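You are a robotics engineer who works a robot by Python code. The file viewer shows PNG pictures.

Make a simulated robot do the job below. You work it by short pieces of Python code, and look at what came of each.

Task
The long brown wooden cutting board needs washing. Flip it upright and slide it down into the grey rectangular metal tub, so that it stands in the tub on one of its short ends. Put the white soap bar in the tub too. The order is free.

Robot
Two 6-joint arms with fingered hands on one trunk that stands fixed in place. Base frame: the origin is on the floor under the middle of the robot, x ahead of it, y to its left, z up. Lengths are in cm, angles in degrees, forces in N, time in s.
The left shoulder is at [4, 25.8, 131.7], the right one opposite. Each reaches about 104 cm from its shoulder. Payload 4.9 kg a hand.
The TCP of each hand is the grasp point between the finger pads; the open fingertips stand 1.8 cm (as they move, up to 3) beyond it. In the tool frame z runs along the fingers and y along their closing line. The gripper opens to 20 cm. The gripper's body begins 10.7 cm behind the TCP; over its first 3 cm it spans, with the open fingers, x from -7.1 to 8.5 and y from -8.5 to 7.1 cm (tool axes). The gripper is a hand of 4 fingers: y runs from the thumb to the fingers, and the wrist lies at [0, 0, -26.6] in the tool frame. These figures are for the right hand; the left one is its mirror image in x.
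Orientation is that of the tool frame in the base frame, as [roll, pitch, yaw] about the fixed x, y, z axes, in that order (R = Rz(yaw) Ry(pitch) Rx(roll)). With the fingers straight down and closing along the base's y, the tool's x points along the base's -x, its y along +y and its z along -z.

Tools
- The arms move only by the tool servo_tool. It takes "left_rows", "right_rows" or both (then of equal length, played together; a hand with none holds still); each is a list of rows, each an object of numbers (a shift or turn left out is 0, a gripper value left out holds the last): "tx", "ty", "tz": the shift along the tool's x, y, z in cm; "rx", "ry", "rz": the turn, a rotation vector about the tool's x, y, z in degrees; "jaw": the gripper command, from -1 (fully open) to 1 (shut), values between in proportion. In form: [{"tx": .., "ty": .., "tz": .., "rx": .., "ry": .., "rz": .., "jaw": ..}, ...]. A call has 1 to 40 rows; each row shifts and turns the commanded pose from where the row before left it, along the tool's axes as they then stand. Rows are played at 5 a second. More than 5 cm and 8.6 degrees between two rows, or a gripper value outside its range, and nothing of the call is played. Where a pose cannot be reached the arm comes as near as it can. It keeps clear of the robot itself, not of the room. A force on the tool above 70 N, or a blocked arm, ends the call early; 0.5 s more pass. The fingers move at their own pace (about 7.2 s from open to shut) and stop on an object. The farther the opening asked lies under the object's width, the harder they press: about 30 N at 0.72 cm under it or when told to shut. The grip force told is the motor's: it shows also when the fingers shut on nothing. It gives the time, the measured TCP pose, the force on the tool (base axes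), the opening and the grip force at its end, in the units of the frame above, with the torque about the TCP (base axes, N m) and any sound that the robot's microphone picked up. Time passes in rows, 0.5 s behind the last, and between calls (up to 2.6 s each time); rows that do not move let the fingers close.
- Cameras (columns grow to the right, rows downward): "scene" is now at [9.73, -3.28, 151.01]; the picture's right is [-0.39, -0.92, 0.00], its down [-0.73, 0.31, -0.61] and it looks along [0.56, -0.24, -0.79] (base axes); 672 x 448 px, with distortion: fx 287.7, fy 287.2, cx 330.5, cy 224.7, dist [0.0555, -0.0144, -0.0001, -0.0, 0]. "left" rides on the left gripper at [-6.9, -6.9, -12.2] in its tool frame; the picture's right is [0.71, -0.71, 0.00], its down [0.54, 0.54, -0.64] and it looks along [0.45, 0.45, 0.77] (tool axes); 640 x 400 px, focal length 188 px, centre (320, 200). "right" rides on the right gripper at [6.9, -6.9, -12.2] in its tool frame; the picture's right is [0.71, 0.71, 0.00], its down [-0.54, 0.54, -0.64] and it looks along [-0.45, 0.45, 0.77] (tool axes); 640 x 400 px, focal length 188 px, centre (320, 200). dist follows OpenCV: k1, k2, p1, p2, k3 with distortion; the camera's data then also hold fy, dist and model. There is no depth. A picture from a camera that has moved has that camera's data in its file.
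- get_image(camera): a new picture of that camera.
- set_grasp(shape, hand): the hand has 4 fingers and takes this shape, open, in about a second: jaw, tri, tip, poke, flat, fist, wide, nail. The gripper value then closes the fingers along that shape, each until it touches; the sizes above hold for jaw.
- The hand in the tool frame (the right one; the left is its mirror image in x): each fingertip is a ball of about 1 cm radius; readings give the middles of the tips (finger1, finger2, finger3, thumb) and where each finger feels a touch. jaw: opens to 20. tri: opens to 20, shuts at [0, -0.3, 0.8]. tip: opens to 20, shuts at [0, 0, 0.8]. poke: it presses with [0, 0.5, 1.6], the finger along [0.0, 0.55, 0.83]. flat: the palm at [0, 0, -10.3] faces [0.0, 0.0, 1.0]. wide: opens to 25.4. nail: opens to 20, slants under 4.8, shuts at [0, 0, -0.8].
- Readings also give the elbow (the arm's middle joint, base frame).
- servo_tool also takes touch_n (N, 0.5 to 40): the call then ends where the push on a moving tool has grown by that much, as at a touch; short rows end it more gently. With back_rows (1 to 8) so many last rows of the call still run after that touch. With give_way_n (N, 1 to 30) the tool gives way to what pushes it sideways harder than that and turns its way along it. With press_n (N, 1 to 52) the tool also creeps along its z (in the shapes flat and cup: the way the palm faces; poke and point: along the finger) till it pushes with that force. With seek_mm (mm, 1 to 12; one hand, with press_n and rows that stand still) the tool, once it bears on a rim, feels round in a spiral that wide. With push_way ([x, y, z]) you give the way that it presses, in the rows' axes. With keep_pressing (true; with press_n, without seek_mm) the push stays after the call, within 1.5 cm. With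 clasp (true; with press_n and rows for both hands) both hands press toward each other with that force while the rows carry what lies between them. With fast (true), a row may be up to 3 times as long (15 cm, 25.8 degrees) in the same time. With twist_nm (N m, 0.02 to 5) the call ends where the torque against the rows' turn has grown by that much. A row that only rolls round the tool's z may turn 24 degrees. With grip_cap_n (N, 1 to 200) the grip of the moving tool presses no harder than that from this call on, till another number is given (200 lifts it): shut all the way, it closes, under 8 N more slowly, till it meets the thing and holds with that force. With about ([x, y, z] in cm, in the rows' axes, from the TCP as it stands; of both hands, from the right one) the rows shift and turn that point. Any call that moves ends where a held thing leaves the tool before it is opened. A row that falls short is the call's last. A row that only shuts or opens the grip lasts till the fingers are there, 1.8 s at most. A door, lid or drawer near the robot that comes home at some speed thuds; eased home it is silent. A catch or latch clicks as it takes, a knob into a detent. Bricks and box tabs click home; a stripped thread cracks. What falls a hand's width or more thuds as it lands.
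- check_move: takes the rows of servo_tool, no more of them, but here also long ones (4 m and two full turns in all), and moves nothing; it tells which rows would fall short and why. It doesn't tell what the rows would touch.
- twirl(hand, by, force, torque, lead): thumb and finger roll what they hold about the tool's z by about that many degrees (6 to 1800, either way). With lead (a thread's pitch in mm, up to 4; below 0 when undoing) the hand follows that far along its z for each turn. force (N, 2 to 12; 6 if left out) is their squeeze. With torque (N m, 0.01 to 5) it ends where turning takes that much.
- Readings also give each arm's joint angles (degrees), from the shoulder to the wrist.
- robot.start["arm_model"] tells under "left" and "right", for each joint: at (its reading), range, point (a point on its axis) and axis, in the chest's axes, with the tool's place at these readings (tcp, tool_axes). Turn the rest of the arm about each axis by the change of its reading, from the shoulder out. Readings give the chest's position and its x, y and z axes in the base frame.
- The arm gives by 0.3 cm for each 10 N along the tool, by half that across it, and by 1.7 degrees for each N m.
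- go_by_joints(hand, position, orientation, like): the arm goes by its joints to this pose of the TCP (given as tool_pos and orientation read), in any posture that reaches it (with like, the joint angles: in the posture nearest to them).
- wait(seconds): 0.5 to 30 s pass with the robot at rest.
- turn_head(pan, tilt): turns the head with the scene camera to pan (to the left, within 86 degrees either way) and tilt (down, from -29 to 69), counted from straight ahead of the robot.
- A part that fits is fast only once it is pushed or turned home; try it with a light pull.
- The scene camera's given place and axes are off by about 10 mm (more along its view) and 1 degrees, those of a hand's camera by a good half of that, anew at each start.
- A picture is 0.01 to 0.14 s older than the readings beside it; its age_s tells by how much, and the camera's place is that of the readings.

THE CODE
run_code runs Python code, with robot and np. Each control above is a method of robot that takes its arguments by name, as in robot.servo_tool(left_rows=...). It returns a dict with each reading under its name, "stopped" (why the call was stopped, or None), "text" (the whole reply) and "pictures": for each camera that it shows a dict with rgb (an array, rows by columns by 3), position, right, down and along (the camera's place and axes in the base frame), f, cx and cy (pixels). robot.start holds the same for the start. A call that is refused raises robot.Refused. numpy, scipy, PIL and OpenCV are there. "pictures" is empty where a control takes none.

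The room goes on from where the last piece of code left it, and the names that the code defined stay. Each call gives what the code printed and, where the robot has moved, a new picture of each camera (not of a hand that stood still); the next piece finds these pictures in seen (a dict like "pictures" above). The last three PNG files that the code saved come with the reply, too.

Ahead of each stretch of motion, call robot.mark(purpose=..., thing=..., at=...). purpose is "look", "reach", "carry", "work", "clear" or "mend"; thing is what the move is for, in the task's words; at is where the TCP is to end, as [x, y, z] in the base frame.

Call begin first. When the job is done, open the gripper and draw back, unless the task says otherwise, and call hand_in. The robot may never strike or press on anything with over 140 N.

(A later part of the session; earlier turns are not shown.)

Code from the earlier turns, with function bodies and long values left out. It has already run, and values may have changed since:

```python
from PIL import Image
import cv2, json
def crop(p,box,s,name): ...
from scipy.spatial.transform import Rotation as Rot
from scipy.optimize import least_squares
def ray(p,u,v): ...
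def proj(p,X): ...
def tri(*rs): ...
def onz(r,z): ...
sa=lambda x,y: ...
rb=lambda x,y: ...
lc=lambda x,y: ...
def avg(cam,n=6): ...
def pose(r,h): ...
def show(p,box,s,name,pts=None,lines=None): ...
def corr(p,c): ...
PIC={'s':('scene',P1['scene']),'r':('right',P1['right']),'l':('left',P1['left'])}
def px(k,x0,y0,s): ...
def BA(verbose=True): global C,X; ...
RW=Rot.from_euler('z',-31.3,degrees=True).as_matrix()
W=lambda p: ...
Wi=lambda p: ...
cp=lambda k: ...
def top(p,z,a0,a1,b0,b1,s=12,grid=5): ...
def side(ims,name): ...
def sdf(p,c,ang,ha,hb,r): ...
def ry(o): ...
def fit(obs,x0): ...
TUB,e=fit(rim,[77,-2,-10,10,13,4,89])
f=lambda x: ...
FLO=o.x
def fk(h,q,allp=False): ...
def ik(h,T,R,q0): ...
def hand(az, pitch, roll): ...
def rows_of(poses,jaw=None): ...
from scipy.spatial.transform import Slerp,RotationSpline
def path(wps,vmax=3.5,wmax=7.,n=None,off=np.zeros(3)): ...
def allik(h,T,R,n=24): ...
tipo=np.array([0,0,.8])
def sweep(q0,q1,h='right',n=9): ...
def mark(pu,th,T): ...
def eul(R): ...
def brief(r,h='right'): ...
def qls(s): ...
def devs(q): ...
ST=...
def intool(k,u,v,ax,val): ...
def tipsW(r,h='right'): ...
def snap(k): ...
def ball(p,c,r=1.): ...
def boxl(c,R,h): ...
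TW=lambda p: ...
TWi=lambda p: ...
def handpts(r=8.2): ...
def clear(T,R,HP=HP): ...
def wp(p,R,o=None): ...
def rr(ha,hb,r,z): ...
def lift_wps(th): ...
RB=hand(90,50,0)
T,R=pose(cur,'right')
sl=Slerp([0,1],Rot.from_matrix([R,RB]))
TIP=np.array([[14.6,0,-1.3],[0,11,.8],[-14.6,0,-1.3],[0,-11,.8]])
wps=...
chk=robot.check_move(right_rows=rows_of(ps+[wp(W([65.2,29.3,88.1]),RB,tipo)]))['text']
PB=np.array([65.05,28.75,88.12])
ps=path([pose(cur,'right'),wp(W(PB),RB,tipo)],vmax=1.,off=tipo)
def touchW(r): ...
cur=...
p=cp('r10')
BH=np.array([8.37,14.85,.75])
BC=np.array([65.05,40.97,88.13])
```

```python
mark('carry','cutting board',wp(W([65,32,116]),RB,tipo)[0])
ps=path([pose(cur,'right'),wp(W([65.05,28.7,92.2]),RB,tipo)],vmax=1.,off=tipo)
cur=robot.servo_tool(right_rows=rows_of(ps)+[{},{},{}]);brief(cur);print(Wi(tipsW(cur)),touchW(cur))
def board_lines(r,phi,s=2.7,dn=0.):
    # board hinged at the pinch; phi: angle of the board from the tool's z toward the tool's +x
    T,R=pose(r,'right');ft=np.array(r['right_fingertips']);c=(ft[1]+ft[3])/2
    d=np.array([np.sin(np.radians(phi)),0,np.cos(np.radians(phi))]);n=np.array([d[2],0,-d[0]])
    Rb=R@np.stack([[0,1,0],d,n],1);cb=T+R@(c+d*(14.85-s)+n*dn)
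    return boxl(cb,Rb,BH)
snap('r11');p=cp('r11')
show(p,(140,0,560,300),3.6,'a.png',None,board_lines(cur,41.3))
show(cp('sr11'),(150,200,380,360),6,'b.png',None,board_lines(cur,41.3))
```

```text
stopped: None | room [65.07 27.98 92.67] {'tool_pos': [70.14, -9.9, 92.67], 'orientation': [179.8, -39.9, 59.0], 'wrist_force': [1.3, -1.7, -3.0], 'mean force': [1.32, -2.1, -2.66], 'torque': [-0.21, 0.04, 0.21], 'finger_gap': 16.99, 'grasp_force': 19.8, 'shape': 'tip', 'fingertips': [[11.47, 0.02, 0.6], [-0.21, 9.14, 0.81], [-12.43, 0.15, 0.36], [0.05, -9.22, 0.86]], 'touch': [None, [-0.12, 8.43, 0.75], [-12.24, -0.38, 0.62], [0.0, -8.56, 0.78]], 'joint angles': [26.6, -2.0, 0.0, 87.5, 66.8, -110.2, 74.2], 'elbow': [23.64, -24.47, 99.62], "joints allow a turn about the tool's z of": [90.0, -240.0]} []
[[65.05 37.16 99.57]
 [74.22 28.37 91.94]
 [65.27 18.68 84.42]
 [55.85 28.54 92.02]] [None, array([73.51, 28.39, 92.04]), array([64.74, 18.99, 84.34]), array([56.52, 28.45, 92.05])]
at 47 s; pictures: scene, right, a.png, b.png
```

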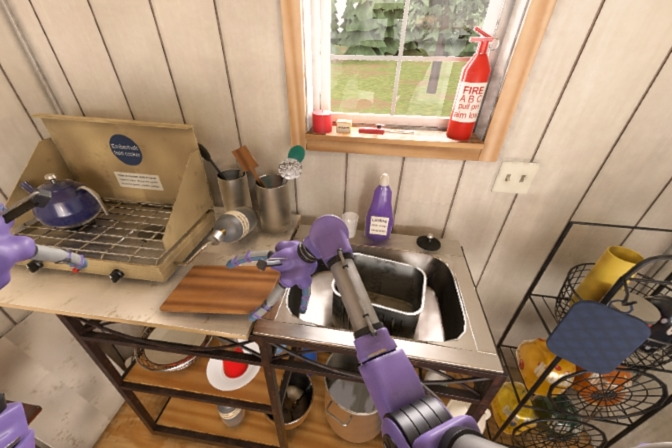

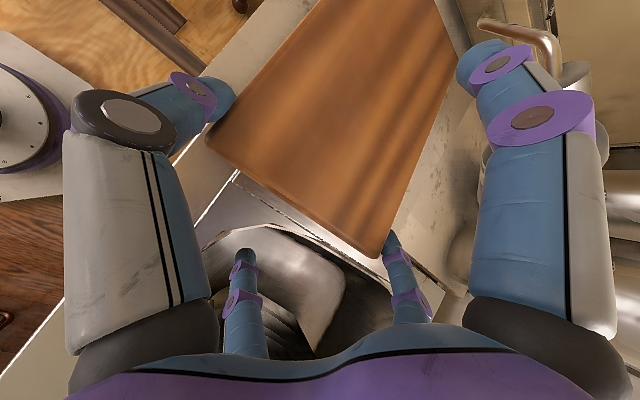

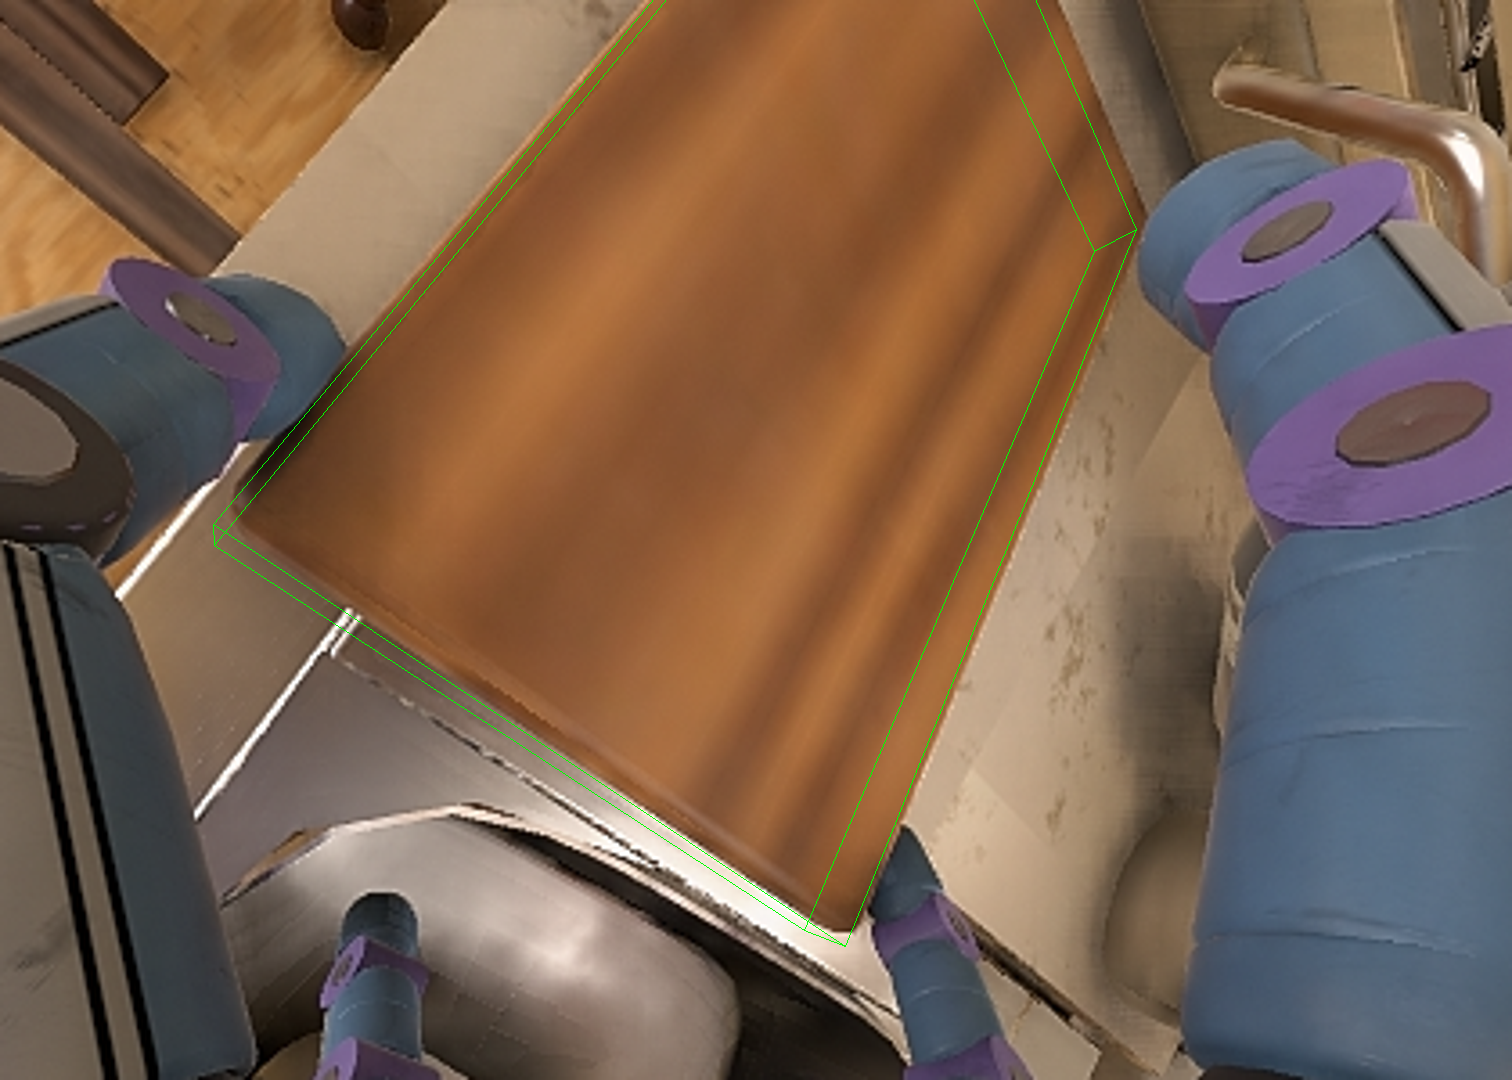

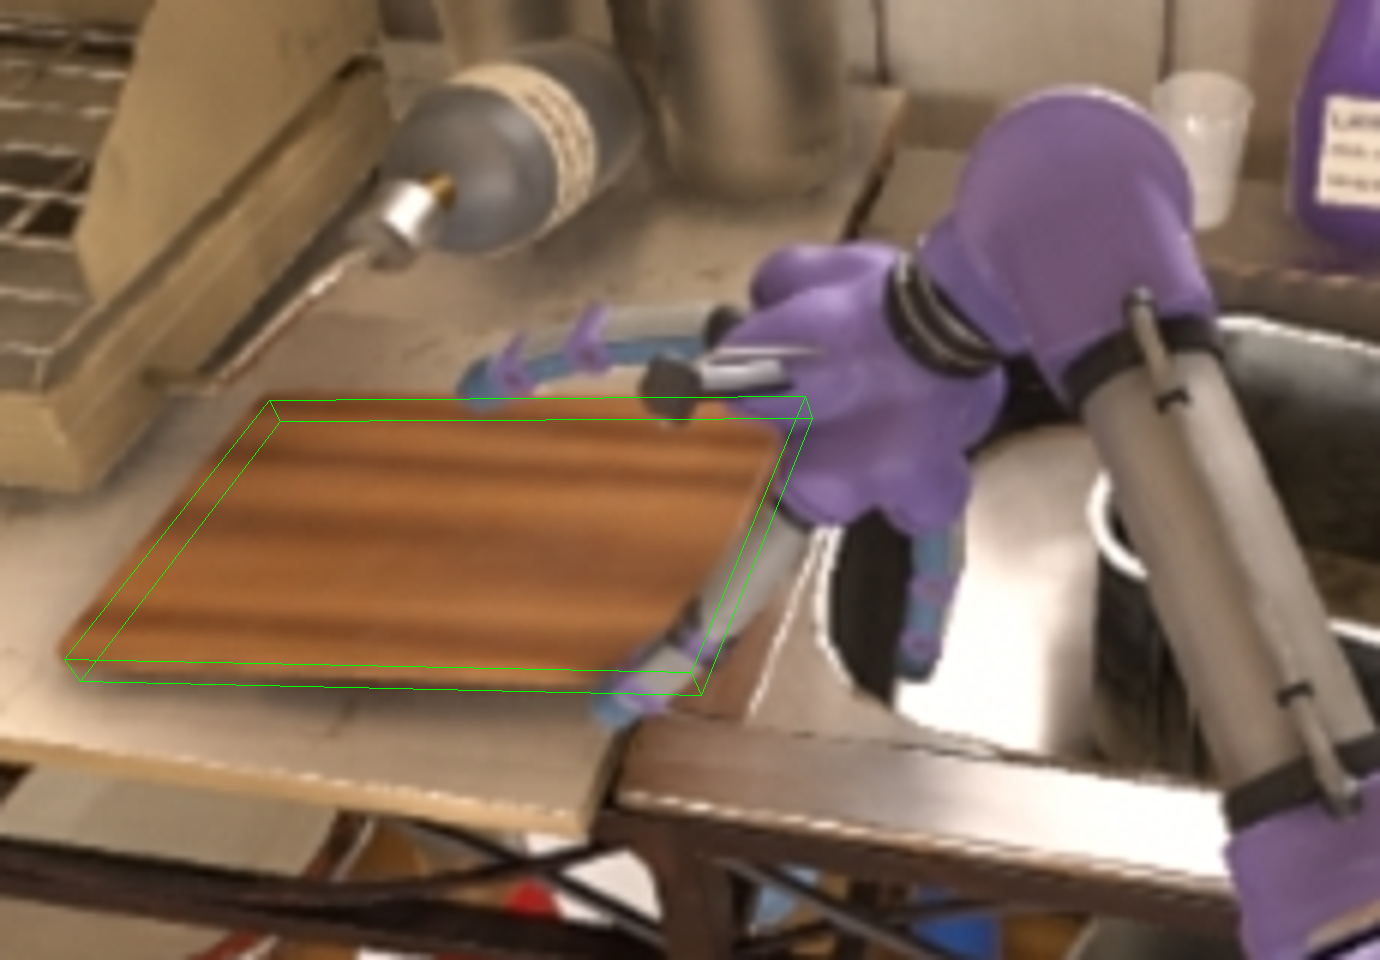

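```python
def cr(k,box,s):
    im=Image.fromarray(PIC[k][1]['rgb']).crop(box);return im.resize((im.width*s,im.height*s),Image.BICUBIC)
side([cr('r10',(180,70,260,180),9),cr('r11',(180,70,260,180),9)],'a.png')
side([cr('r10',(340,200,420,280),9),cr('r11',(340,200,420,280),9)],'b.png')
for k,phi in [('r10',50.3),('r11',41.5)]:
    L=board_lines(ST[k],phi);print(k,proj(cp(k),np.array(L[0][:4])).round(1).tolist(),proj(cp(k),np.array(L[1][:4])).round(1).tolist())
```

```text
r10 [[497.4, 41.2], [372.1, 259.4], [199.0, 142.4], [438.2, -156.6]] [[482.1, 48.3], [362.0, 253.2], [201.7, 145.2], [420.5, -129.9]]
r11 [[456.0, 62.9], [374.2, 262.3], [198.8, 145.3], [391.7, -85.2]] [[444.2, 69.1], [362.8, 258.0], [199.1, 150.9], [379.5, -67.1]]
at 47 s; pictures: a.png, b.png
```

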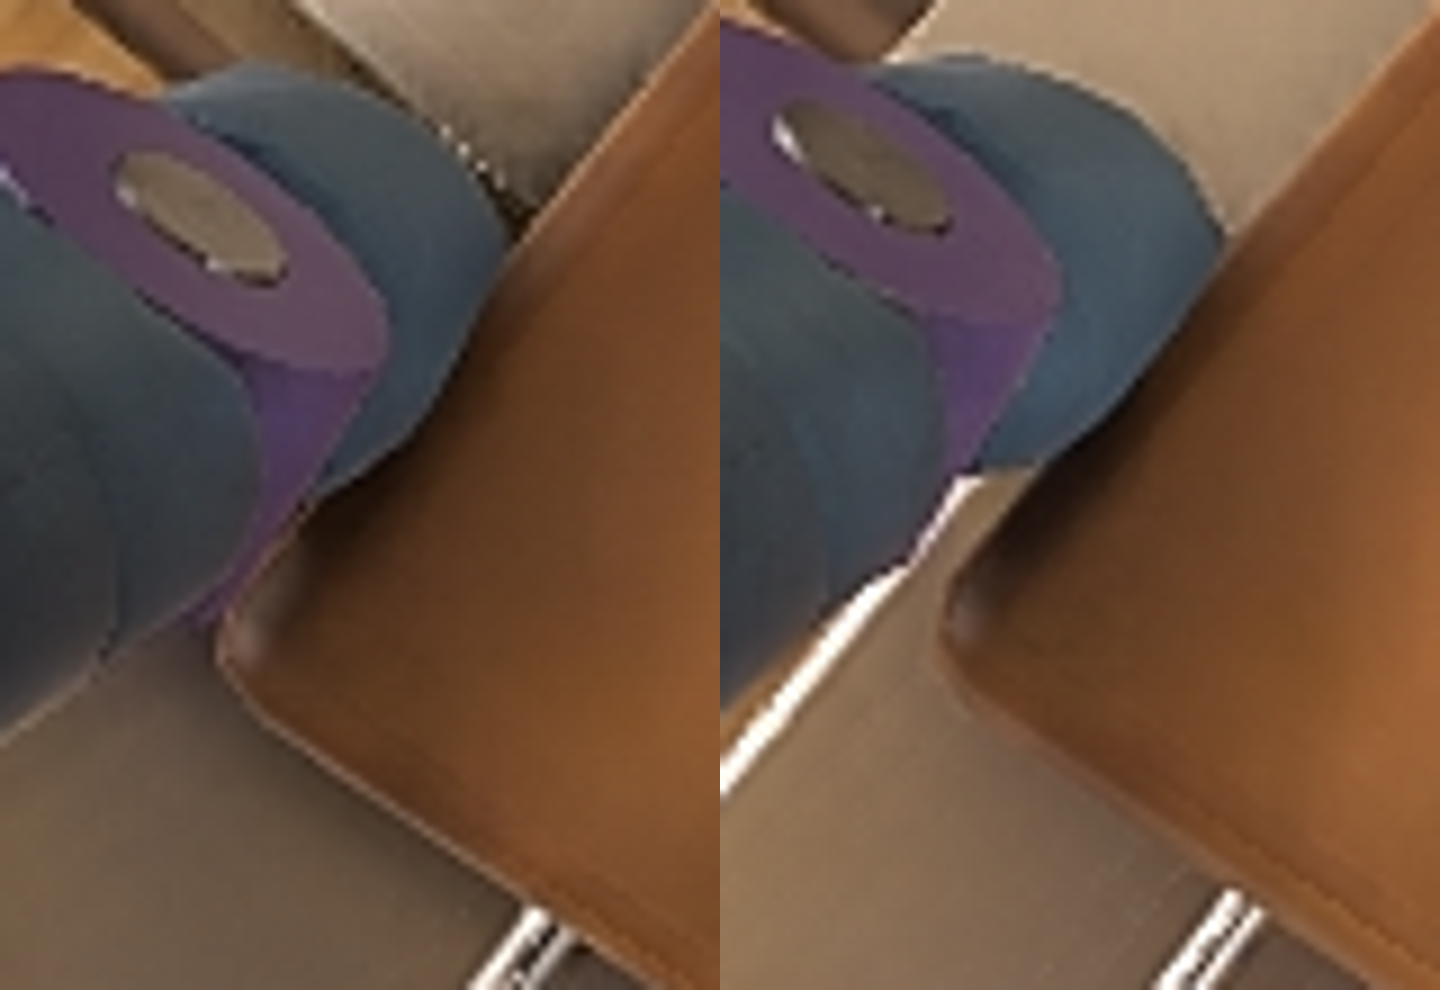

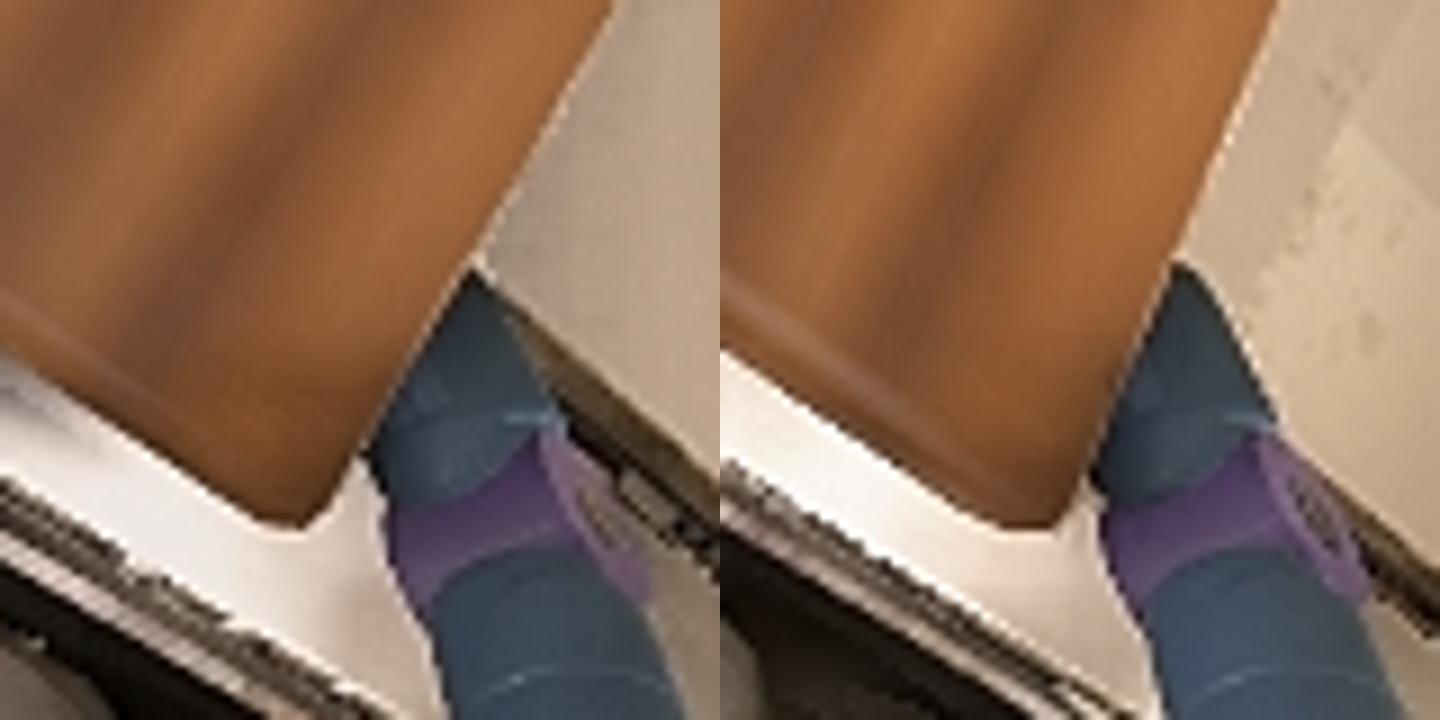

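```python
ps=path([pose(cur,'right'),wp(W([65.2,28.7,97]),RB,tipo),wp(W([65.1,30.2,103]),RB,tipo)],vmax=1.3,off=tipo)
cur=robot.servo_tool(right_rows=rows_of(ps));brief(cur);print(Wi(tipsW(cur)),touchW(cur))
def phi_on_counter(r,s=2.5):
    c=Wi(tipsW(r)[[1,3]].mean(0));L=29.7-s;h=c[2]-87.35
    ang=np.degrees(np.arcsin(min(1,h/np.hypot(L,.75)))-np.arctan2(.75,L));z=pose(r,'right')[1][:,2]
    return np.degrees(np.arcsin(-z[2]))-ang
snap('r12');p=cp('r12');ph=phi_on_counter(cur);print(ph)
show(p,(140,0,560,300),3.6,'a.png',None,board_lines(cur,ph,2.5))
show(cp('sr12'),(150,180,380,340),6,'b.png',None,board_lines(cur,ph,2.5))
```

```text
stopped: None | room [ 65.1   29.74 103.72] {'tool_pos': [71.07, -8.41, 103.72], 'orientation': [-179.6, -40.3, 57.8], 'wrist_force': [0.6, -0.7, -2.6], 'torque': [-0.15, -0.09, 0.04], 'finger_gap': 16.94, 'grasp_force': 19.6, 'shape': 'tip', 'fingertips': [[11.47, 0.02, 0.6], [0.01, 9.06, 0.78], [-11.58, -0.05, 0.64], [0.05, -9.22, 0.86]], 'touch': [None, [-0.02, 8.36, 0.71], None, [-0.03, -8.61, 0.78]], 'joint angles': [35.1, -3.9, 0.0, 91.3, 74.0, -125.1, 90.0], 'elbow': [28.03, -23.3, 103.21], "joints allow a turn about the tool's z of": [80.0, -260.0]} []
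[[ 65.25  38.87 110.68]
 [ 74.16  30.15 103.08]
 [ 64.91  21.32  95.74]
 [ 55.88  30.43 103.15]] [None, array([ 73.46,  30.09, 103.12]), None, array([ 56.49,  30.31, 103.15])]
15.872581222180173
at 49 s; pictures: scene, right, a.png, b.png
```

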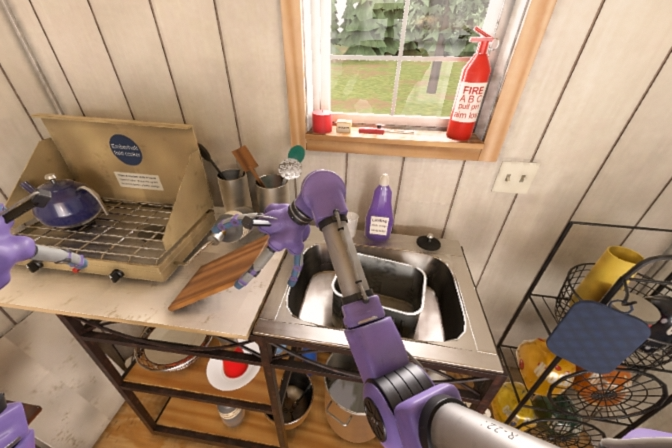

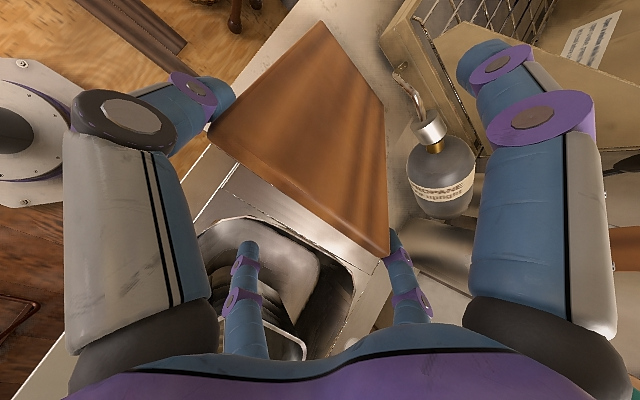

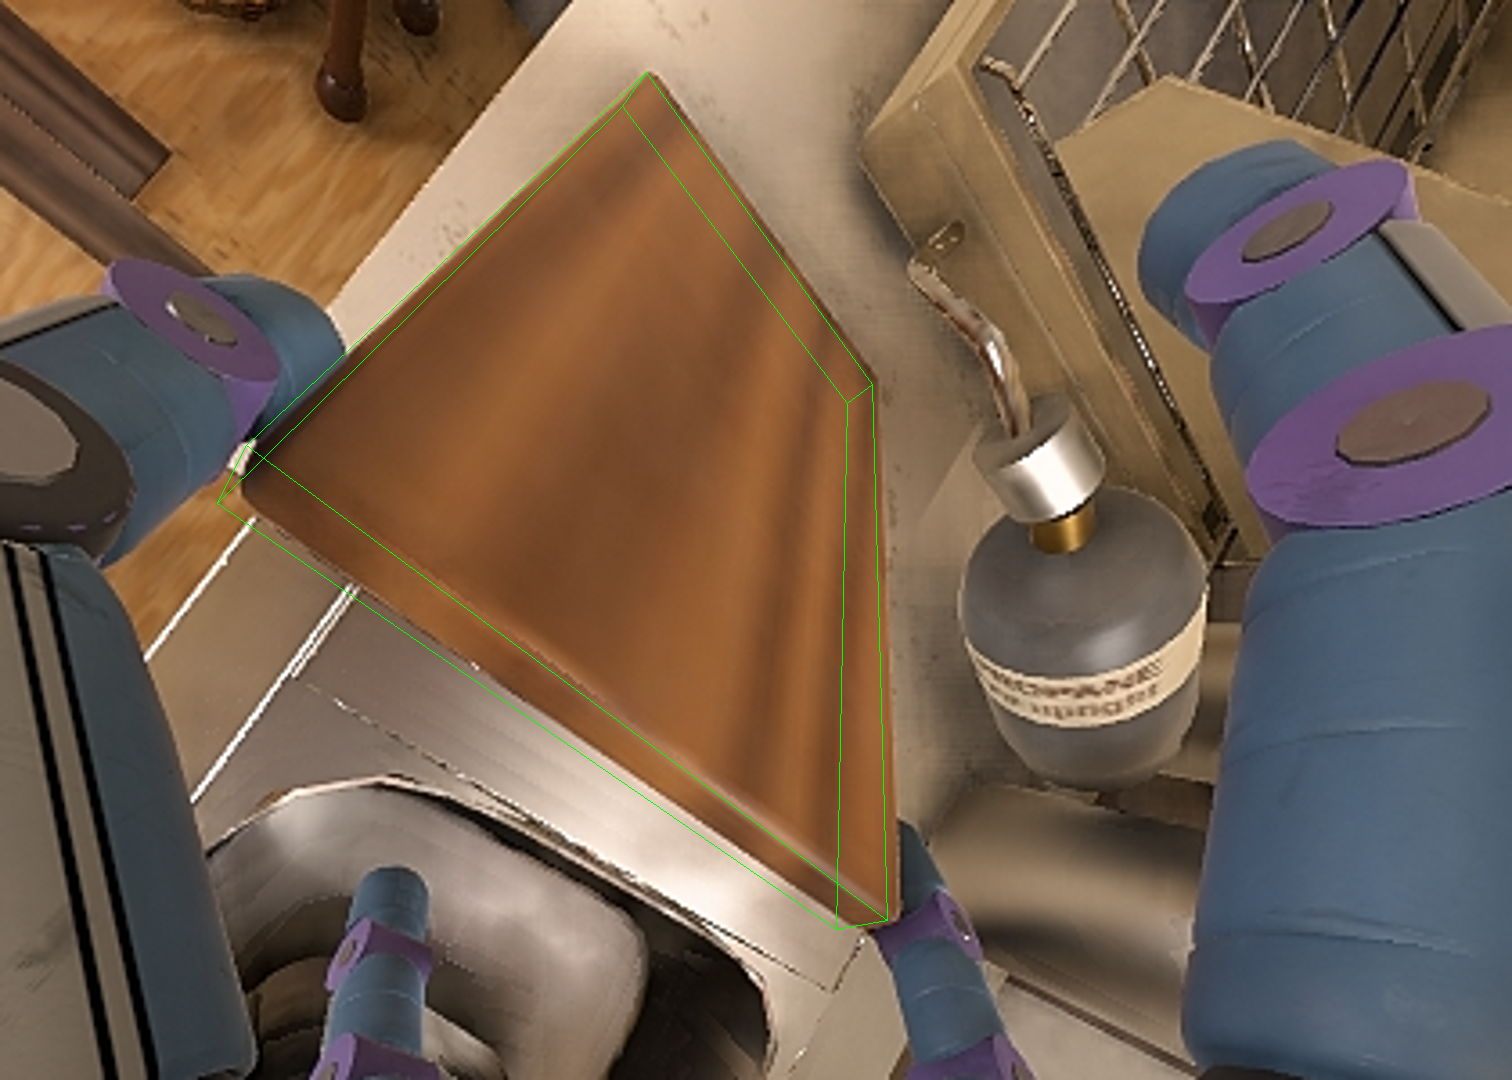

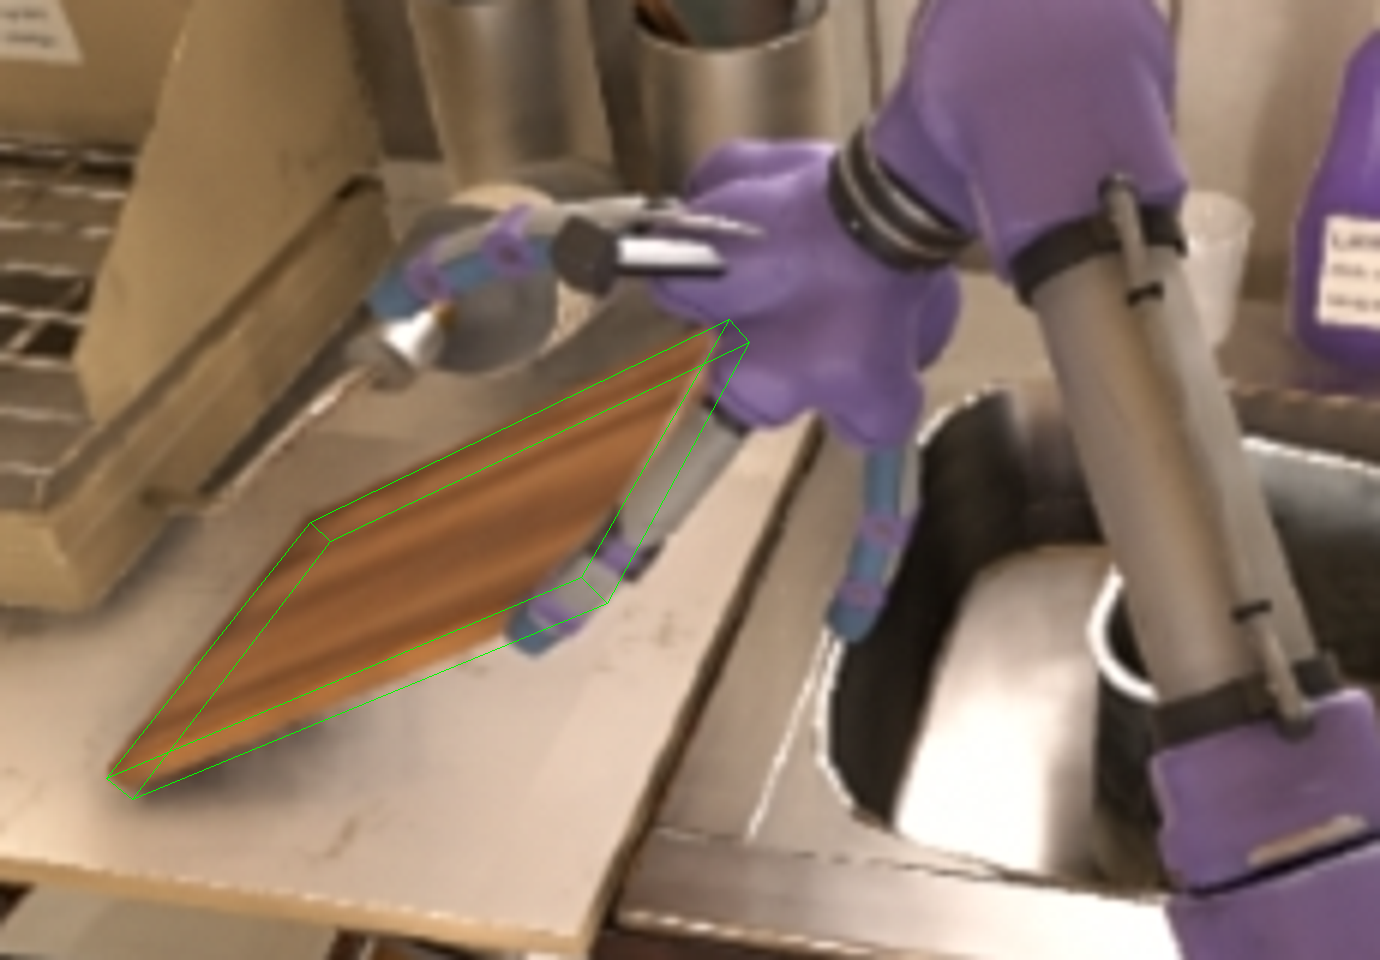

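```python
ps=[pose(cur,'right')]
angs=[35.3,37.7,41,44.5,48,51.5,55,58.5,62,65,68,71,74,77,80,83,87]
for a_ in angs:
    f=(a_-34)/53;z=87.35+27.2*np.sin(np.radians(a_))+.6*np.cos(np.radians(a_))
    ps.append(wp(W([65.1,30.3+2.7*np.sin(f*np.pi/2),z]),RB,tipo))
for z in [114.9,115.5,116.1,116.4]: ps.append(wp(W([65.1,33,z]),RB,tipo))
chk=robot.check_move(right_rows=rows_of(ps))['text'];print(chk)
if 'short' not in chk:
    cur=robot.servo_tool(right_rows=rows_of(ps));brief(cur);print(Wi(tipsW(cur)),touchW(cur))
    snap('r13');p=cp('r13')
    show(p,(140,0,560,300),3.6,'a.png',None,board_lines(cur,-32,2.5))
    show(cp('sr13'),(150,150,380,350),6,'b.png',None,board_lines(cur,-32,2.5))
```

```text
every row is in reach
right fingertips at the last pose, as now bent (base frame): [[77.2, 1.7, 124.0], [80.5, -10.3, 116.4], [68.1, -13.4, 109.1], [64.8, -0.9, 116.4]]
stopped: None | room [ 65.14  32.49 116.94] {'tool_pos': [72.54, -6.08, 116.94], 'orientation': [-179.8, -40.3, 58.7], 'wrist_force': [0.5, 0.2, -3.7], 'torque': [-0.06, 0.03, 0.01], 'finger_gap': 16.94, 'grasp_force': 19.9, 'shape': 'tip', 'fingertips': [[11.47, 0.02, 0.6], [-0.06, 8.98, 0.84], [-11.57, 0.07, 0.71], [0.05, -9.22, 0.86]], 'touch': [None, [-0.12, 8.35, 0.83], None, [-0.01, -8.62, 0.81]], 'joint angles': [49.5, -6.8, 0.0, 87.9, 84.3, -141.2, 107.2], 'elbow': [33.96, -21.33, 109.69], "joints allow a turn about the tool's z of": [60.0, -280.0]} []
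[[ 65.16  41.63 123.9 ]
 [ 74.12  33.01 116.24]
 [ 65.21  24.13 108.91]
 [ 55.92  33.06 116.34]] [None, array([ 73.49,  32.95, 116.21]), None, array([ 56.52,  32.99, 116.34])]
at 54 s; pictures: scene, right, a.png, b.png
```

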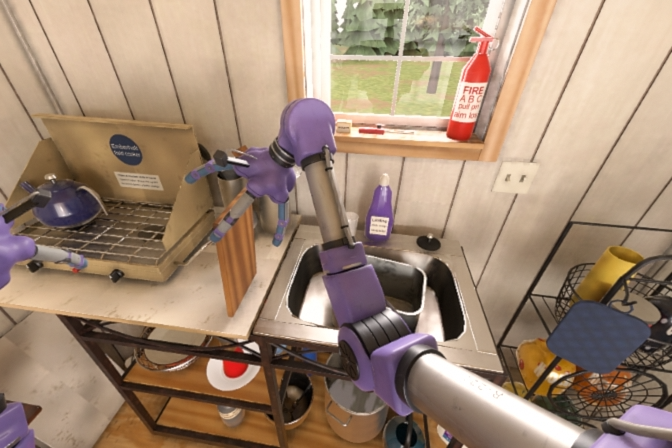

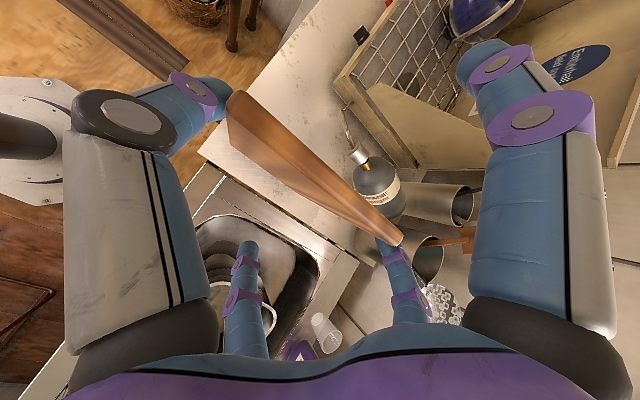

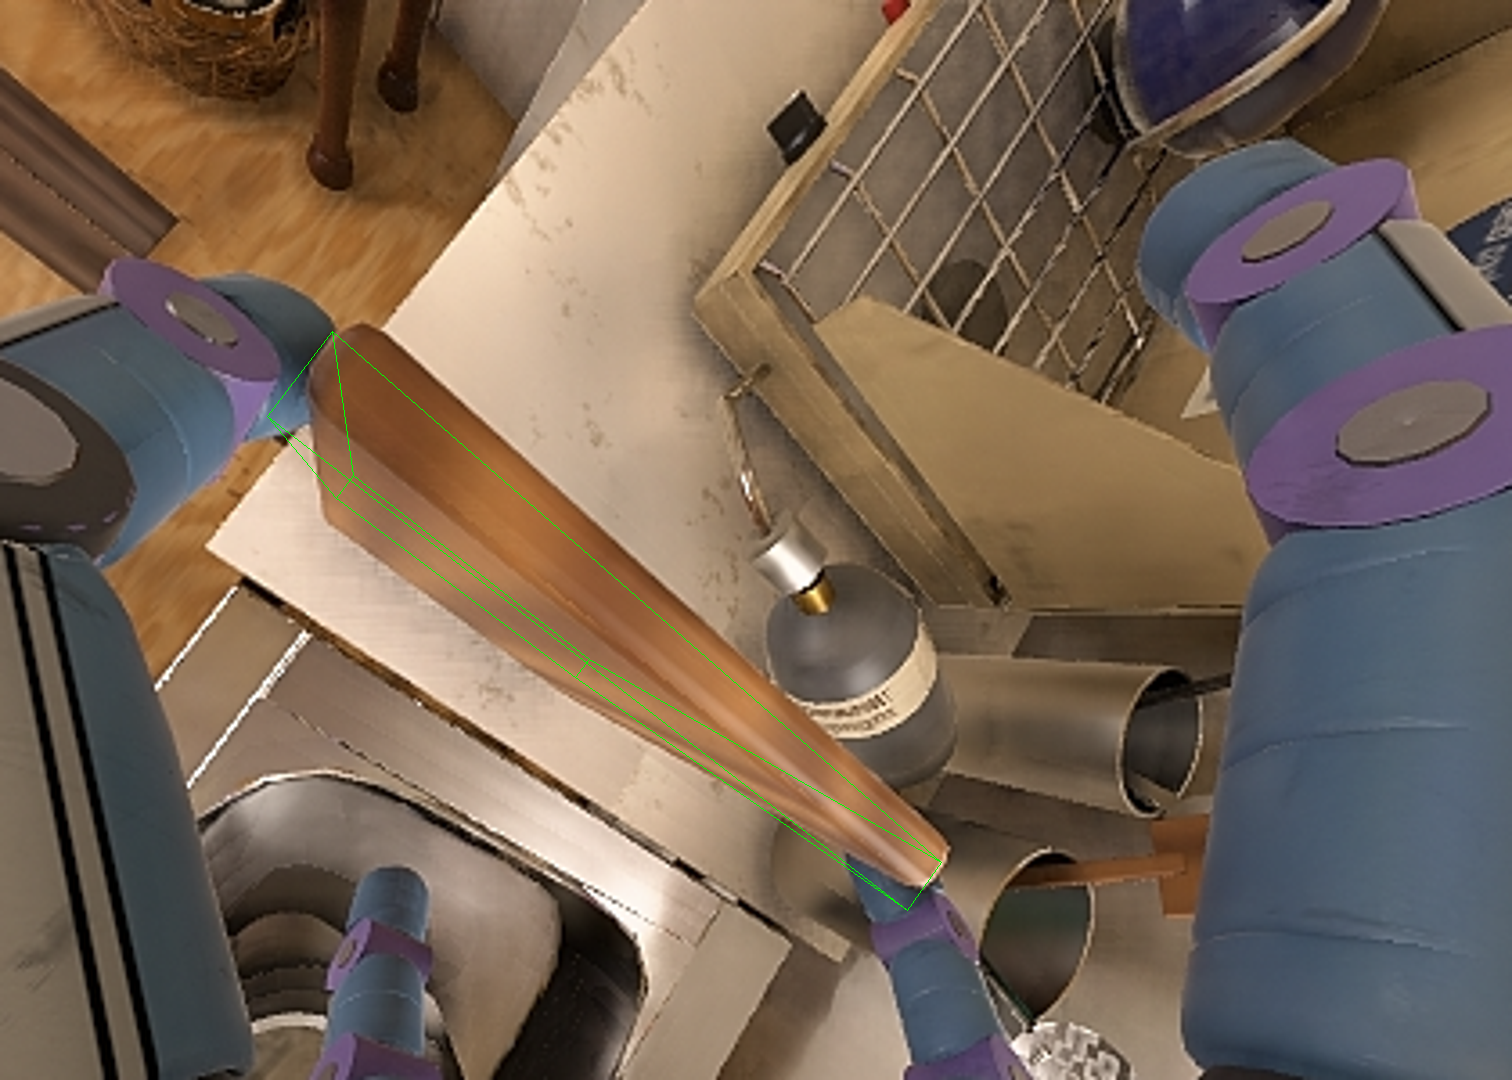

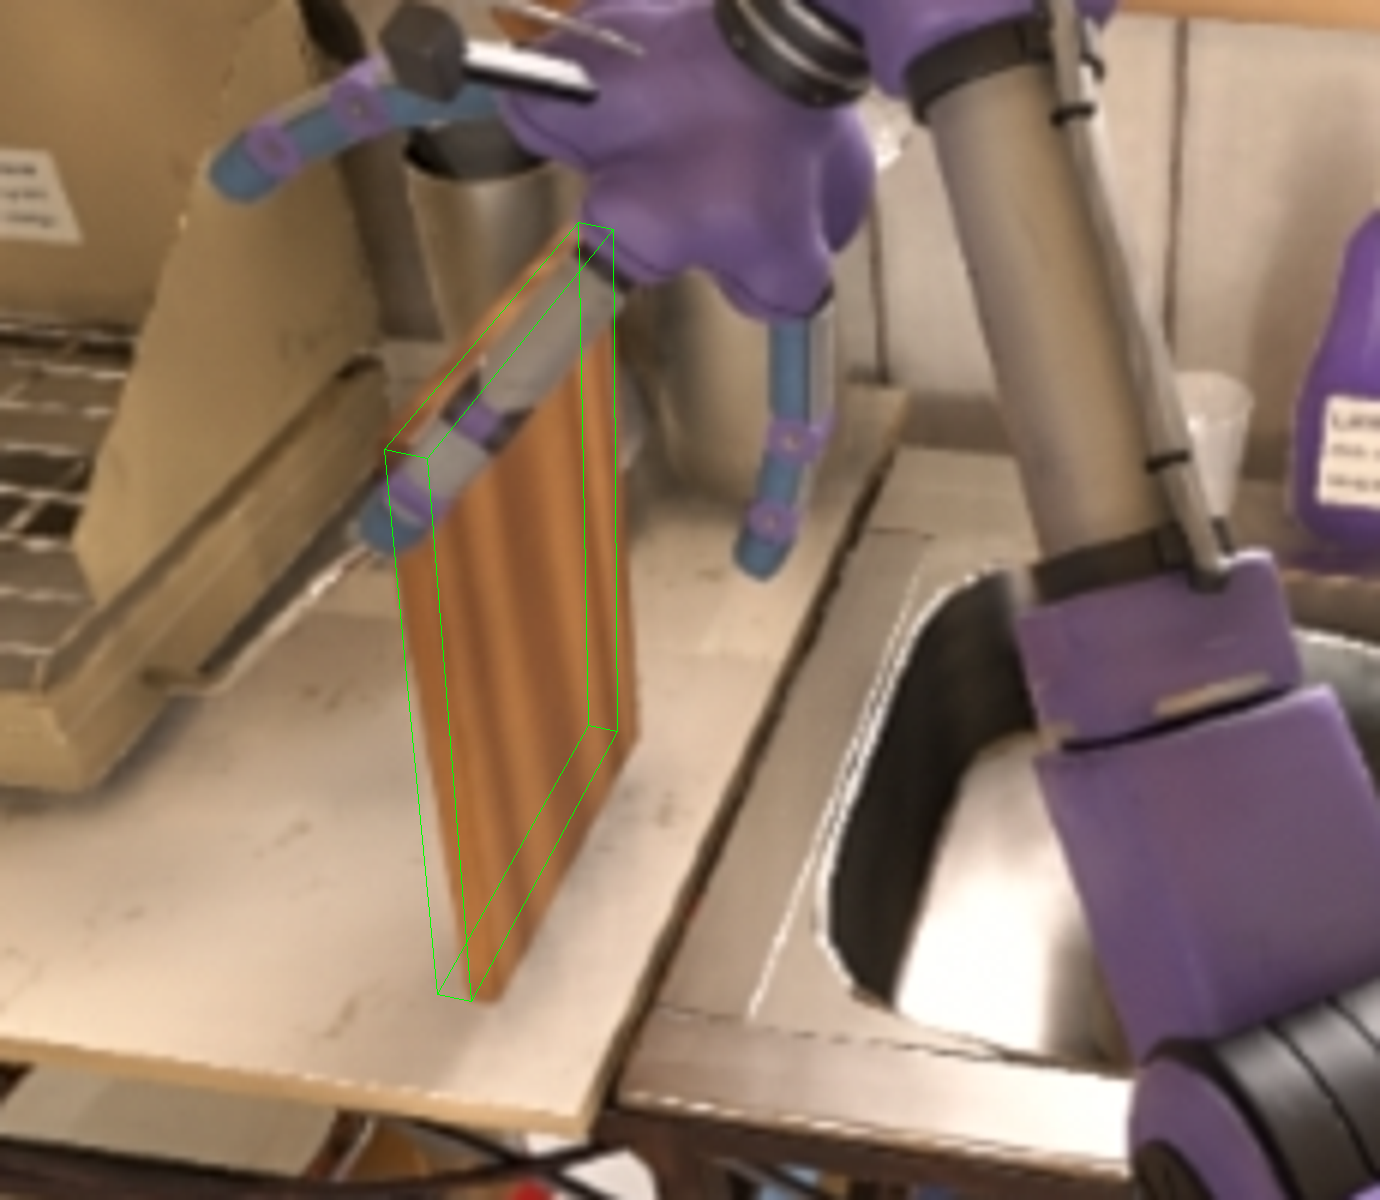

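```python
from scipy.ndimage import map_coordinates
def edge_pts(k,a,b,n=6,x0=140,y0=0,s=3.6):
    im=PIC[k][1]['rgb'].astype(float);ch=cv2.GaussianBlur(im,(0,0),.6)
    a=np.array(a)/s+[x0-.5,y0-.5];b=np.array(b)/s+[x0-.5,y0-.5];t=(b-a)/np.linalg.norm(b-a);nn=np.array([-t[1],t[0]]);out=[]
    for f in np.linspace(0,1,n):
        c=a+(b-a)*f;us=np.arange(-2.5,2.51,.25)
        pr=np.stack([np.mean([map_coordinates(ch[...,j],[(c[1]+us*nn[1]+w*t[1]),(c[0]+us*nn[0]+w*t[0])],order=3) for w in(-1,0,1)],0) for j in range(3)],1)
        g=np.linalg.norm(np.gradient(pr,axis=0),axis=1);out.append(c+nn*us[g.argmax()])
    return out
# edges: (sign e, sign d, sign n) with 0 = the free axis
E={'r13':[((-1,0,-1),(311,410),(323,505)),((0,1,-1),(345,540),(545,680)),((1,0,-1),(620,727),(830,850)),((0,-1,1),(395,342),(930,830)),((-1,-1,0),(316,365),(335,338))],
'r12':[((-1,0,1),(400,298),(630,88)),((0,1,1),(680,107),(865,360)),((1,0,1),(882,450),(897,800)),((0,-1,-1),(270,522),(830,908))],
'r11':[((-1,0,1),(380,310),(630,15)),((0,1,1),(1060,20),(1130,190)),((1,0,1),(1120,275),(910,795)),((0,-1,-1),(280,560),(790,910))]}
EP={k:[(sg,ray(cp(k),*q)) for sg,a,b in v for q in edge_pts(k,a,b)] for k,v in E.items()}
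EP['r10']=[(sg,ray(cp('r10'),*q)) for sg,a,b in [((-1,0,1),(470,303),(705,15)),((1,0,1),(1430,420),(1140,930)),((0,-1,-1),(330,605),(1000,1058))] for q in edge_pts('r10',a,b,6,140,20,4.5)]
def bpose(k,x):
    r=ST[k];T,R=pose(r,'right');ft=np.array(r['right_fingertips']);c=(ft[1]+ft[3])/2;phi,s,dn,de,r1,r2=x
    d=np.array([np.sin(np.radians(phi)),0,np.cos(np.radians(phi))]);n=np.array([d[2],0,-d[0]])
    B=np.stack([[0,1,0],d,n],1)@Rot.from_rotvec(np.radians([0,r1,r2])).as_matrix()
    return T+R@(c+B@[de,14.85-s,dn]),R@B
def eres(k,x,H,rad):
    cb,Rb=bpose(k,x);out=[]
    for sg,(o,d) in EP[k]:
        sg=np.array(sg);p=cb+Rb@(sg*(H-rad));ax=Rb[:,list(sg).index(0)];m=np.cross(d,ax);m/=np.linalg.norm(m)
        if m@(Rb@sg)<0:m=-m
        out.append((m@(o-p)-rad)/.04)
    return out+[x[4]/1.,x[5]/1.,x[3]/.15]
ks=['r10','r11','r12','r13']
def f(x):
    H=np.array([x[0],x[1],x[2]]);r=[(x[1]-14.85)/.1,(x[2]-.72)/.1,(x[3]-.3)/.08,(x[4]-50.3)/.3]
    for i,k in enumerate(ks):r+=eres(k,x[4+6*i:10+6*i],H,x[3])
    return r
o=least_squares(f,np.r_[8.4,14.85,.72,.3,np.ravel([[p_,2.5,.2,0,0,0] for p_ in [50.3,41.5,16,-36]])],loss='soft_l1')
print(o.x[:4],np.std(o.fun));HB=o.x[:3];rad=o.x[3]
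for i,k in enumerate(ks):
    x=o.x[4+6*i:10+6*i];cb,Rb=bpose(k,x);T,R=pose(ST[k],'right')
    print(k,x,[Rb.T@(T+R@np.array(ST[k]['right_touch'][j])-cb) for j in(1,3)],'centre',Wi(cb),'dir',Wi(Rb[:,1]))
```

```text
[ 8.28 14.86  0.67  0.33] 0.5076748440579466
r10 [50.11  2.72  0.53 -0.02  0.16 -0.17] [array([  8.45, -12.02,  -0.64]), array([ -8.49, -12.21,  -0.57])] centre [64.94 40.93 88.6 ] dir [-0.  1. -0.]
r11 [41.25  2.51  0.64 -0.16  0.01 -0.44] [array([  8.63, -12.36,  -0.61]), array([ -8.36, -12.39,  -0.54])] centre [64.94 40.74 90.71] dir [ 0.01  0.99 -0.15]
r12 [15.82  2.84  0.56 -0.01 -0.33 -0.02] [array([  8.45, -12.13,  -0.63]), array([ -8.52, -12.07,  -0.56])] centre [65.09 40.57 96.89] dir [ 0.01  0.83 -0.56]
r13 [-35.56   3.53   0.23   0.04  -0.16   0.27] [array([  8.43, -11.31,  -0.36]), array([ -8.54, -11.31,  -0.23])] centre [ 64.97  34.2  105.03] dir [-0.01  0.08 -1.  ]
at 54 s; pictures: none, as the robot has not moved
```

```python
for x_,z in [(2,119),(3,114),(4,108),(4.5,101.2),(11,100.4)]:
    for az,pt in [(10,54),(5,54),(0,54),(-5,54),(-10,54),(0,50),(-10,50),(-10,62),(-10,68)]:
        q,e=ik('right',*wp(TW([x_,0,z]),hand(az,pt,0),tipo),[37,12,0,110,40,-135,160]);print((x_,z,az,pt),q.round(0),round(e,2))
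```

```text
(2, 119, 10, 54) [  38.   28.    0.  112.   78. -148.  172.] 2.1
(2, 119, 5, 54) [  39.   23.    0.  112.   68. -150.  172.] 3.08
(2, 119, 0, 54) [  39.   17.    0.  111.   58. -151.  172.] 3.74
(2, 119, -5, 54) [  40.   12.    0.  110.   48. -151.  172.] 4.19
(2, 119, -10, 54) [  40.    8.    0.  109.   40. -151.  172.] 4.55
(2, 119, 0, 50) [  38.   17.    0.  114.   57. -149.  172.] 2.33
(2, 119, -10, 50) [  39.    8.    0.  112.   39. -149.  172.] 2.94
(2, 119, -10, 62) [  43.    8.    0.  104.   43. -152.  172.] 7.77
(2, 119, -10, 68) [  46.   10.    0.   98.   48. -153.  172.] 10.08
(3, 114, 10, 54) [  34.   28.    0.  112.   74. -144.  171.] 0.0
(3, 114, 5, 54) [  34.   25.    0.  111.   68. -145.  172.] 0.85
(3, 114, 0, 54) [  35.   20.    0.  110.   59. -145.  172.] 1.78
(3, 114, -5, 54) [  35.   16.    0.  109.   50. -145.  172.] 2.53
(3, 114, -10, 54) [  36.   11.    0.  108.   41. -144.  172.] 3.18
(3, 114, 0, 50) [  33.   21.    0.  114.   57. -143.  172.] 0.47
(3, 114, -10, 50) [  34.   12.    0.  111.   40. -143.  172.] 1.67
(3, 114, -10, 62) [  39.   12.    0.  102.   46. -147.  172.] 6.17
(3, 114, -10, 68) [  42.   14.    0.   96.   52. -148.  172.] 8.24
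(4, 108, 10, 54) [  27.   29.    0.  111.   63. -129.  161.] 0.0
(4, 108, 5, 54) [  28.   26.    0.  110.   60. -133.  166.] 0.0
(4, 108, 0, 54) [  29.   22.    0.  109.   56. -136.  170.] 0.0
(4, 108, -5, 54) [  30.   19.    0.  108.   50. -138.  172.] 0.39
(4, 108, -10, 54) [  31.   15.    0.  107.   42. -137.  172.] 1.38
(4, 108, 0, 50) [  26.   22.    0.  112.   49. -130.  166.] 0.0
(4, 108, -10, 50) [  29.   15.    0.  109.   40. -135.  172.] 0.01
(4, 108, -10, 62) [  35.   16.    0.  101.   48. -140.  172.] 4.04
(4, 108, -10, 68) [  38.   17.    0.   95.   54. -142.  172.] 5.86
(4.5, 101.2, 10, 54) [  20.   28.    0.  108.   54. -116.  154.] 0.0
(4.5, 101.2, 5, 54) [  21.   25.    0.  108.   50. -119.  158.] 0.0
(4.5, 101.2, 0, 54) [  23.   22.    0.  107.   46. -122.  162.] 0.0
(4.5, 101.2, -5, 54) [  24.   19.    0.  106.   42. -125.  166.] 0.0
(4.5, 101.2, -10, 54) [  25.   16.    0.  105.   38. -127.  170.] 0.0
(4.5, 101.2, 0, 50) [  20.   21.    0.  110.   40. -116.  160.] 0.0
(4.5, 101.2, -10, 50) [  23.   15.    0.  107.   31. -121.  167.] 0.0
(4.5, 101.2, -10, 62) [  29.   17.    0.   99.   47. -133.  172.] 1.65
(4.5, 101.2, -10, 68) [  33.   19.    0.   94.   53. -135.  172.] 3.24
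(11, 100.4, 10, 54) [  27.   29.    0.   96.   50. -108.  145.] 0.0
(11, 100.4, 5, 54) [  27.   26.    0.   96.   47. -110.  150.] 0.0
(11, 100.4, 0, 54) [  28.   24.    0.   95.   43. -112.  154.] 0.0
(11, 100.4, -5, 54) [  30.   21.    0.   94.   39. -115.  159.] 0.0
(11, 100.4, -10, 54) [  31.   19.    0.   93.   35. -117.  163.] 0.0
(11, 100.4, 0, 50) [  26.   24.    0.   98.   38. -107.  153.] 0.0
(11, 100.4, -10, 50) [  28.   18.    0.   95.   30. -112.  162.] 0.0
(11, 100.4, -10, 62) [  36.   20.    0.   87.   46. -125.  167.] 0.0
(11, 100.4, -10, 68) [  40.   21.    0.   82.   53. -131.  170.] 0.0
at 54 s; pictures: none, as the robot has not moved
```

```python
wps=[pose(cur,'right'),wp(W([67.5,26,119.2]),hand(74,49,0),tipo),wp(W([73,11,119.6]),hand(34,46,0),tipo),wp(TW([1.5,1.2,118.6]),hand(2,43,0),tipo),wp(TW([2.8,0,113]),hand(-7,44.5,0),tipo),wp(TW([3.8,0,107]),hand(-9.5,47.5,0),tipo)]
ps=path(wps,vmax=2.,wmax=4.5,off=tipo);q=cur['right_joint angles'];m=0
for p in ps:q,e=ik('right',*p,q);m=max(m,q[6])
print(len(ps),m,np.array([TWi(T+R@tipo) for T,R in ps[-14:]]))
chk=robot.check_move(right_rows=rows_of(ps))['text'];print(chk)
if 'short' not in chk:
    mark('carry','cutting board',wp(TW([4.3,0,101.2]),hand(-10,48,0),tipo)[0])
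    cur=robot.servo_tool(right_rows=rows_of(ps));brief(cur);print(TWi(tipsW(cur)))
    snap('r14');p=cp('r14')
    show(p,(140,0,560,340),3.6,'a.png',None,board_lines(cur,-42,2.6,.3)+[rr(*FLO),rr(*TUB[3:7])])
    show(cp('sr14'),(270,150,500,350),6,'b.png',None,board_lines(cur,-42,2.6,.3)+[rr(*TUB[3:7])])
```

```text
29 169.00811097526204 [[ -4.24  10.95 119.58]
 [ -3.14   8.97 119.52]
 [ -2.02   6.95 119.41]
 [ -0.93   5.02 119.27]
 [  0.07   3.32 119.08]
 [  0.92   1.97 118.84]
 [  1.58   1.11 118.54]
 [  2.11   0.56 117.07]
 [  2.55   0.18 114.66]
 [  2.88  -0.04 112.46]
 [  3.23  -0.14 110.46]
 [  3.55  -0.12 108.64]
 [  3.73  -0.05 107.48]
 [  3.8   -0.   107.  ]]
every row is in reach
right fingertips at the last pose, as now bent (base frame): [[72.7, -49.8, 115.2], [60.5, -51.2, 107.2], [59.9, -38.8, 99.4], [72.5, -37.3, 107.2]]
stopped: None | room [ 79.32  -3.52 107.73] {'tool_pos': [65.95, -44.22, 107.73], 'orientation': [179.8, -42.7, -40.6], 'wrist_force': [1.3, 0.3, -3.7], 'torque': [0.04, 0.04, 0.0], 'finger_gap': 16.95, 'grasp_force': 19.8, 'shape': 'tip', 'fingertips': [[11.47, 0.02, 0.6], [-0.02, 8.99, 0.82], [-11.53, -0.05, 0.7], [0.05, -9.22, 0.86]], 'touch': [None, [-0.01, 8.33, 0.71], None, [0.03, -8.57, 0.8]], 'joint angles': [25.9, 14.4, 0.0, 111.4, 33.9, -128.7, 167.9], 'elbow': [22.62, -34.95, 100.69], "joints allow a turn about the tool's z of": [0.0, -340.0]} []
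[[ 12.2   -0.18 115.07]
 [  3.99  -9.25 107.14]
 [ -4.63  -0.31  99.4 ]
 [  3.9    8.96 107.11]]
at 60 s; pictures: scene, right, a.png, b.png
```

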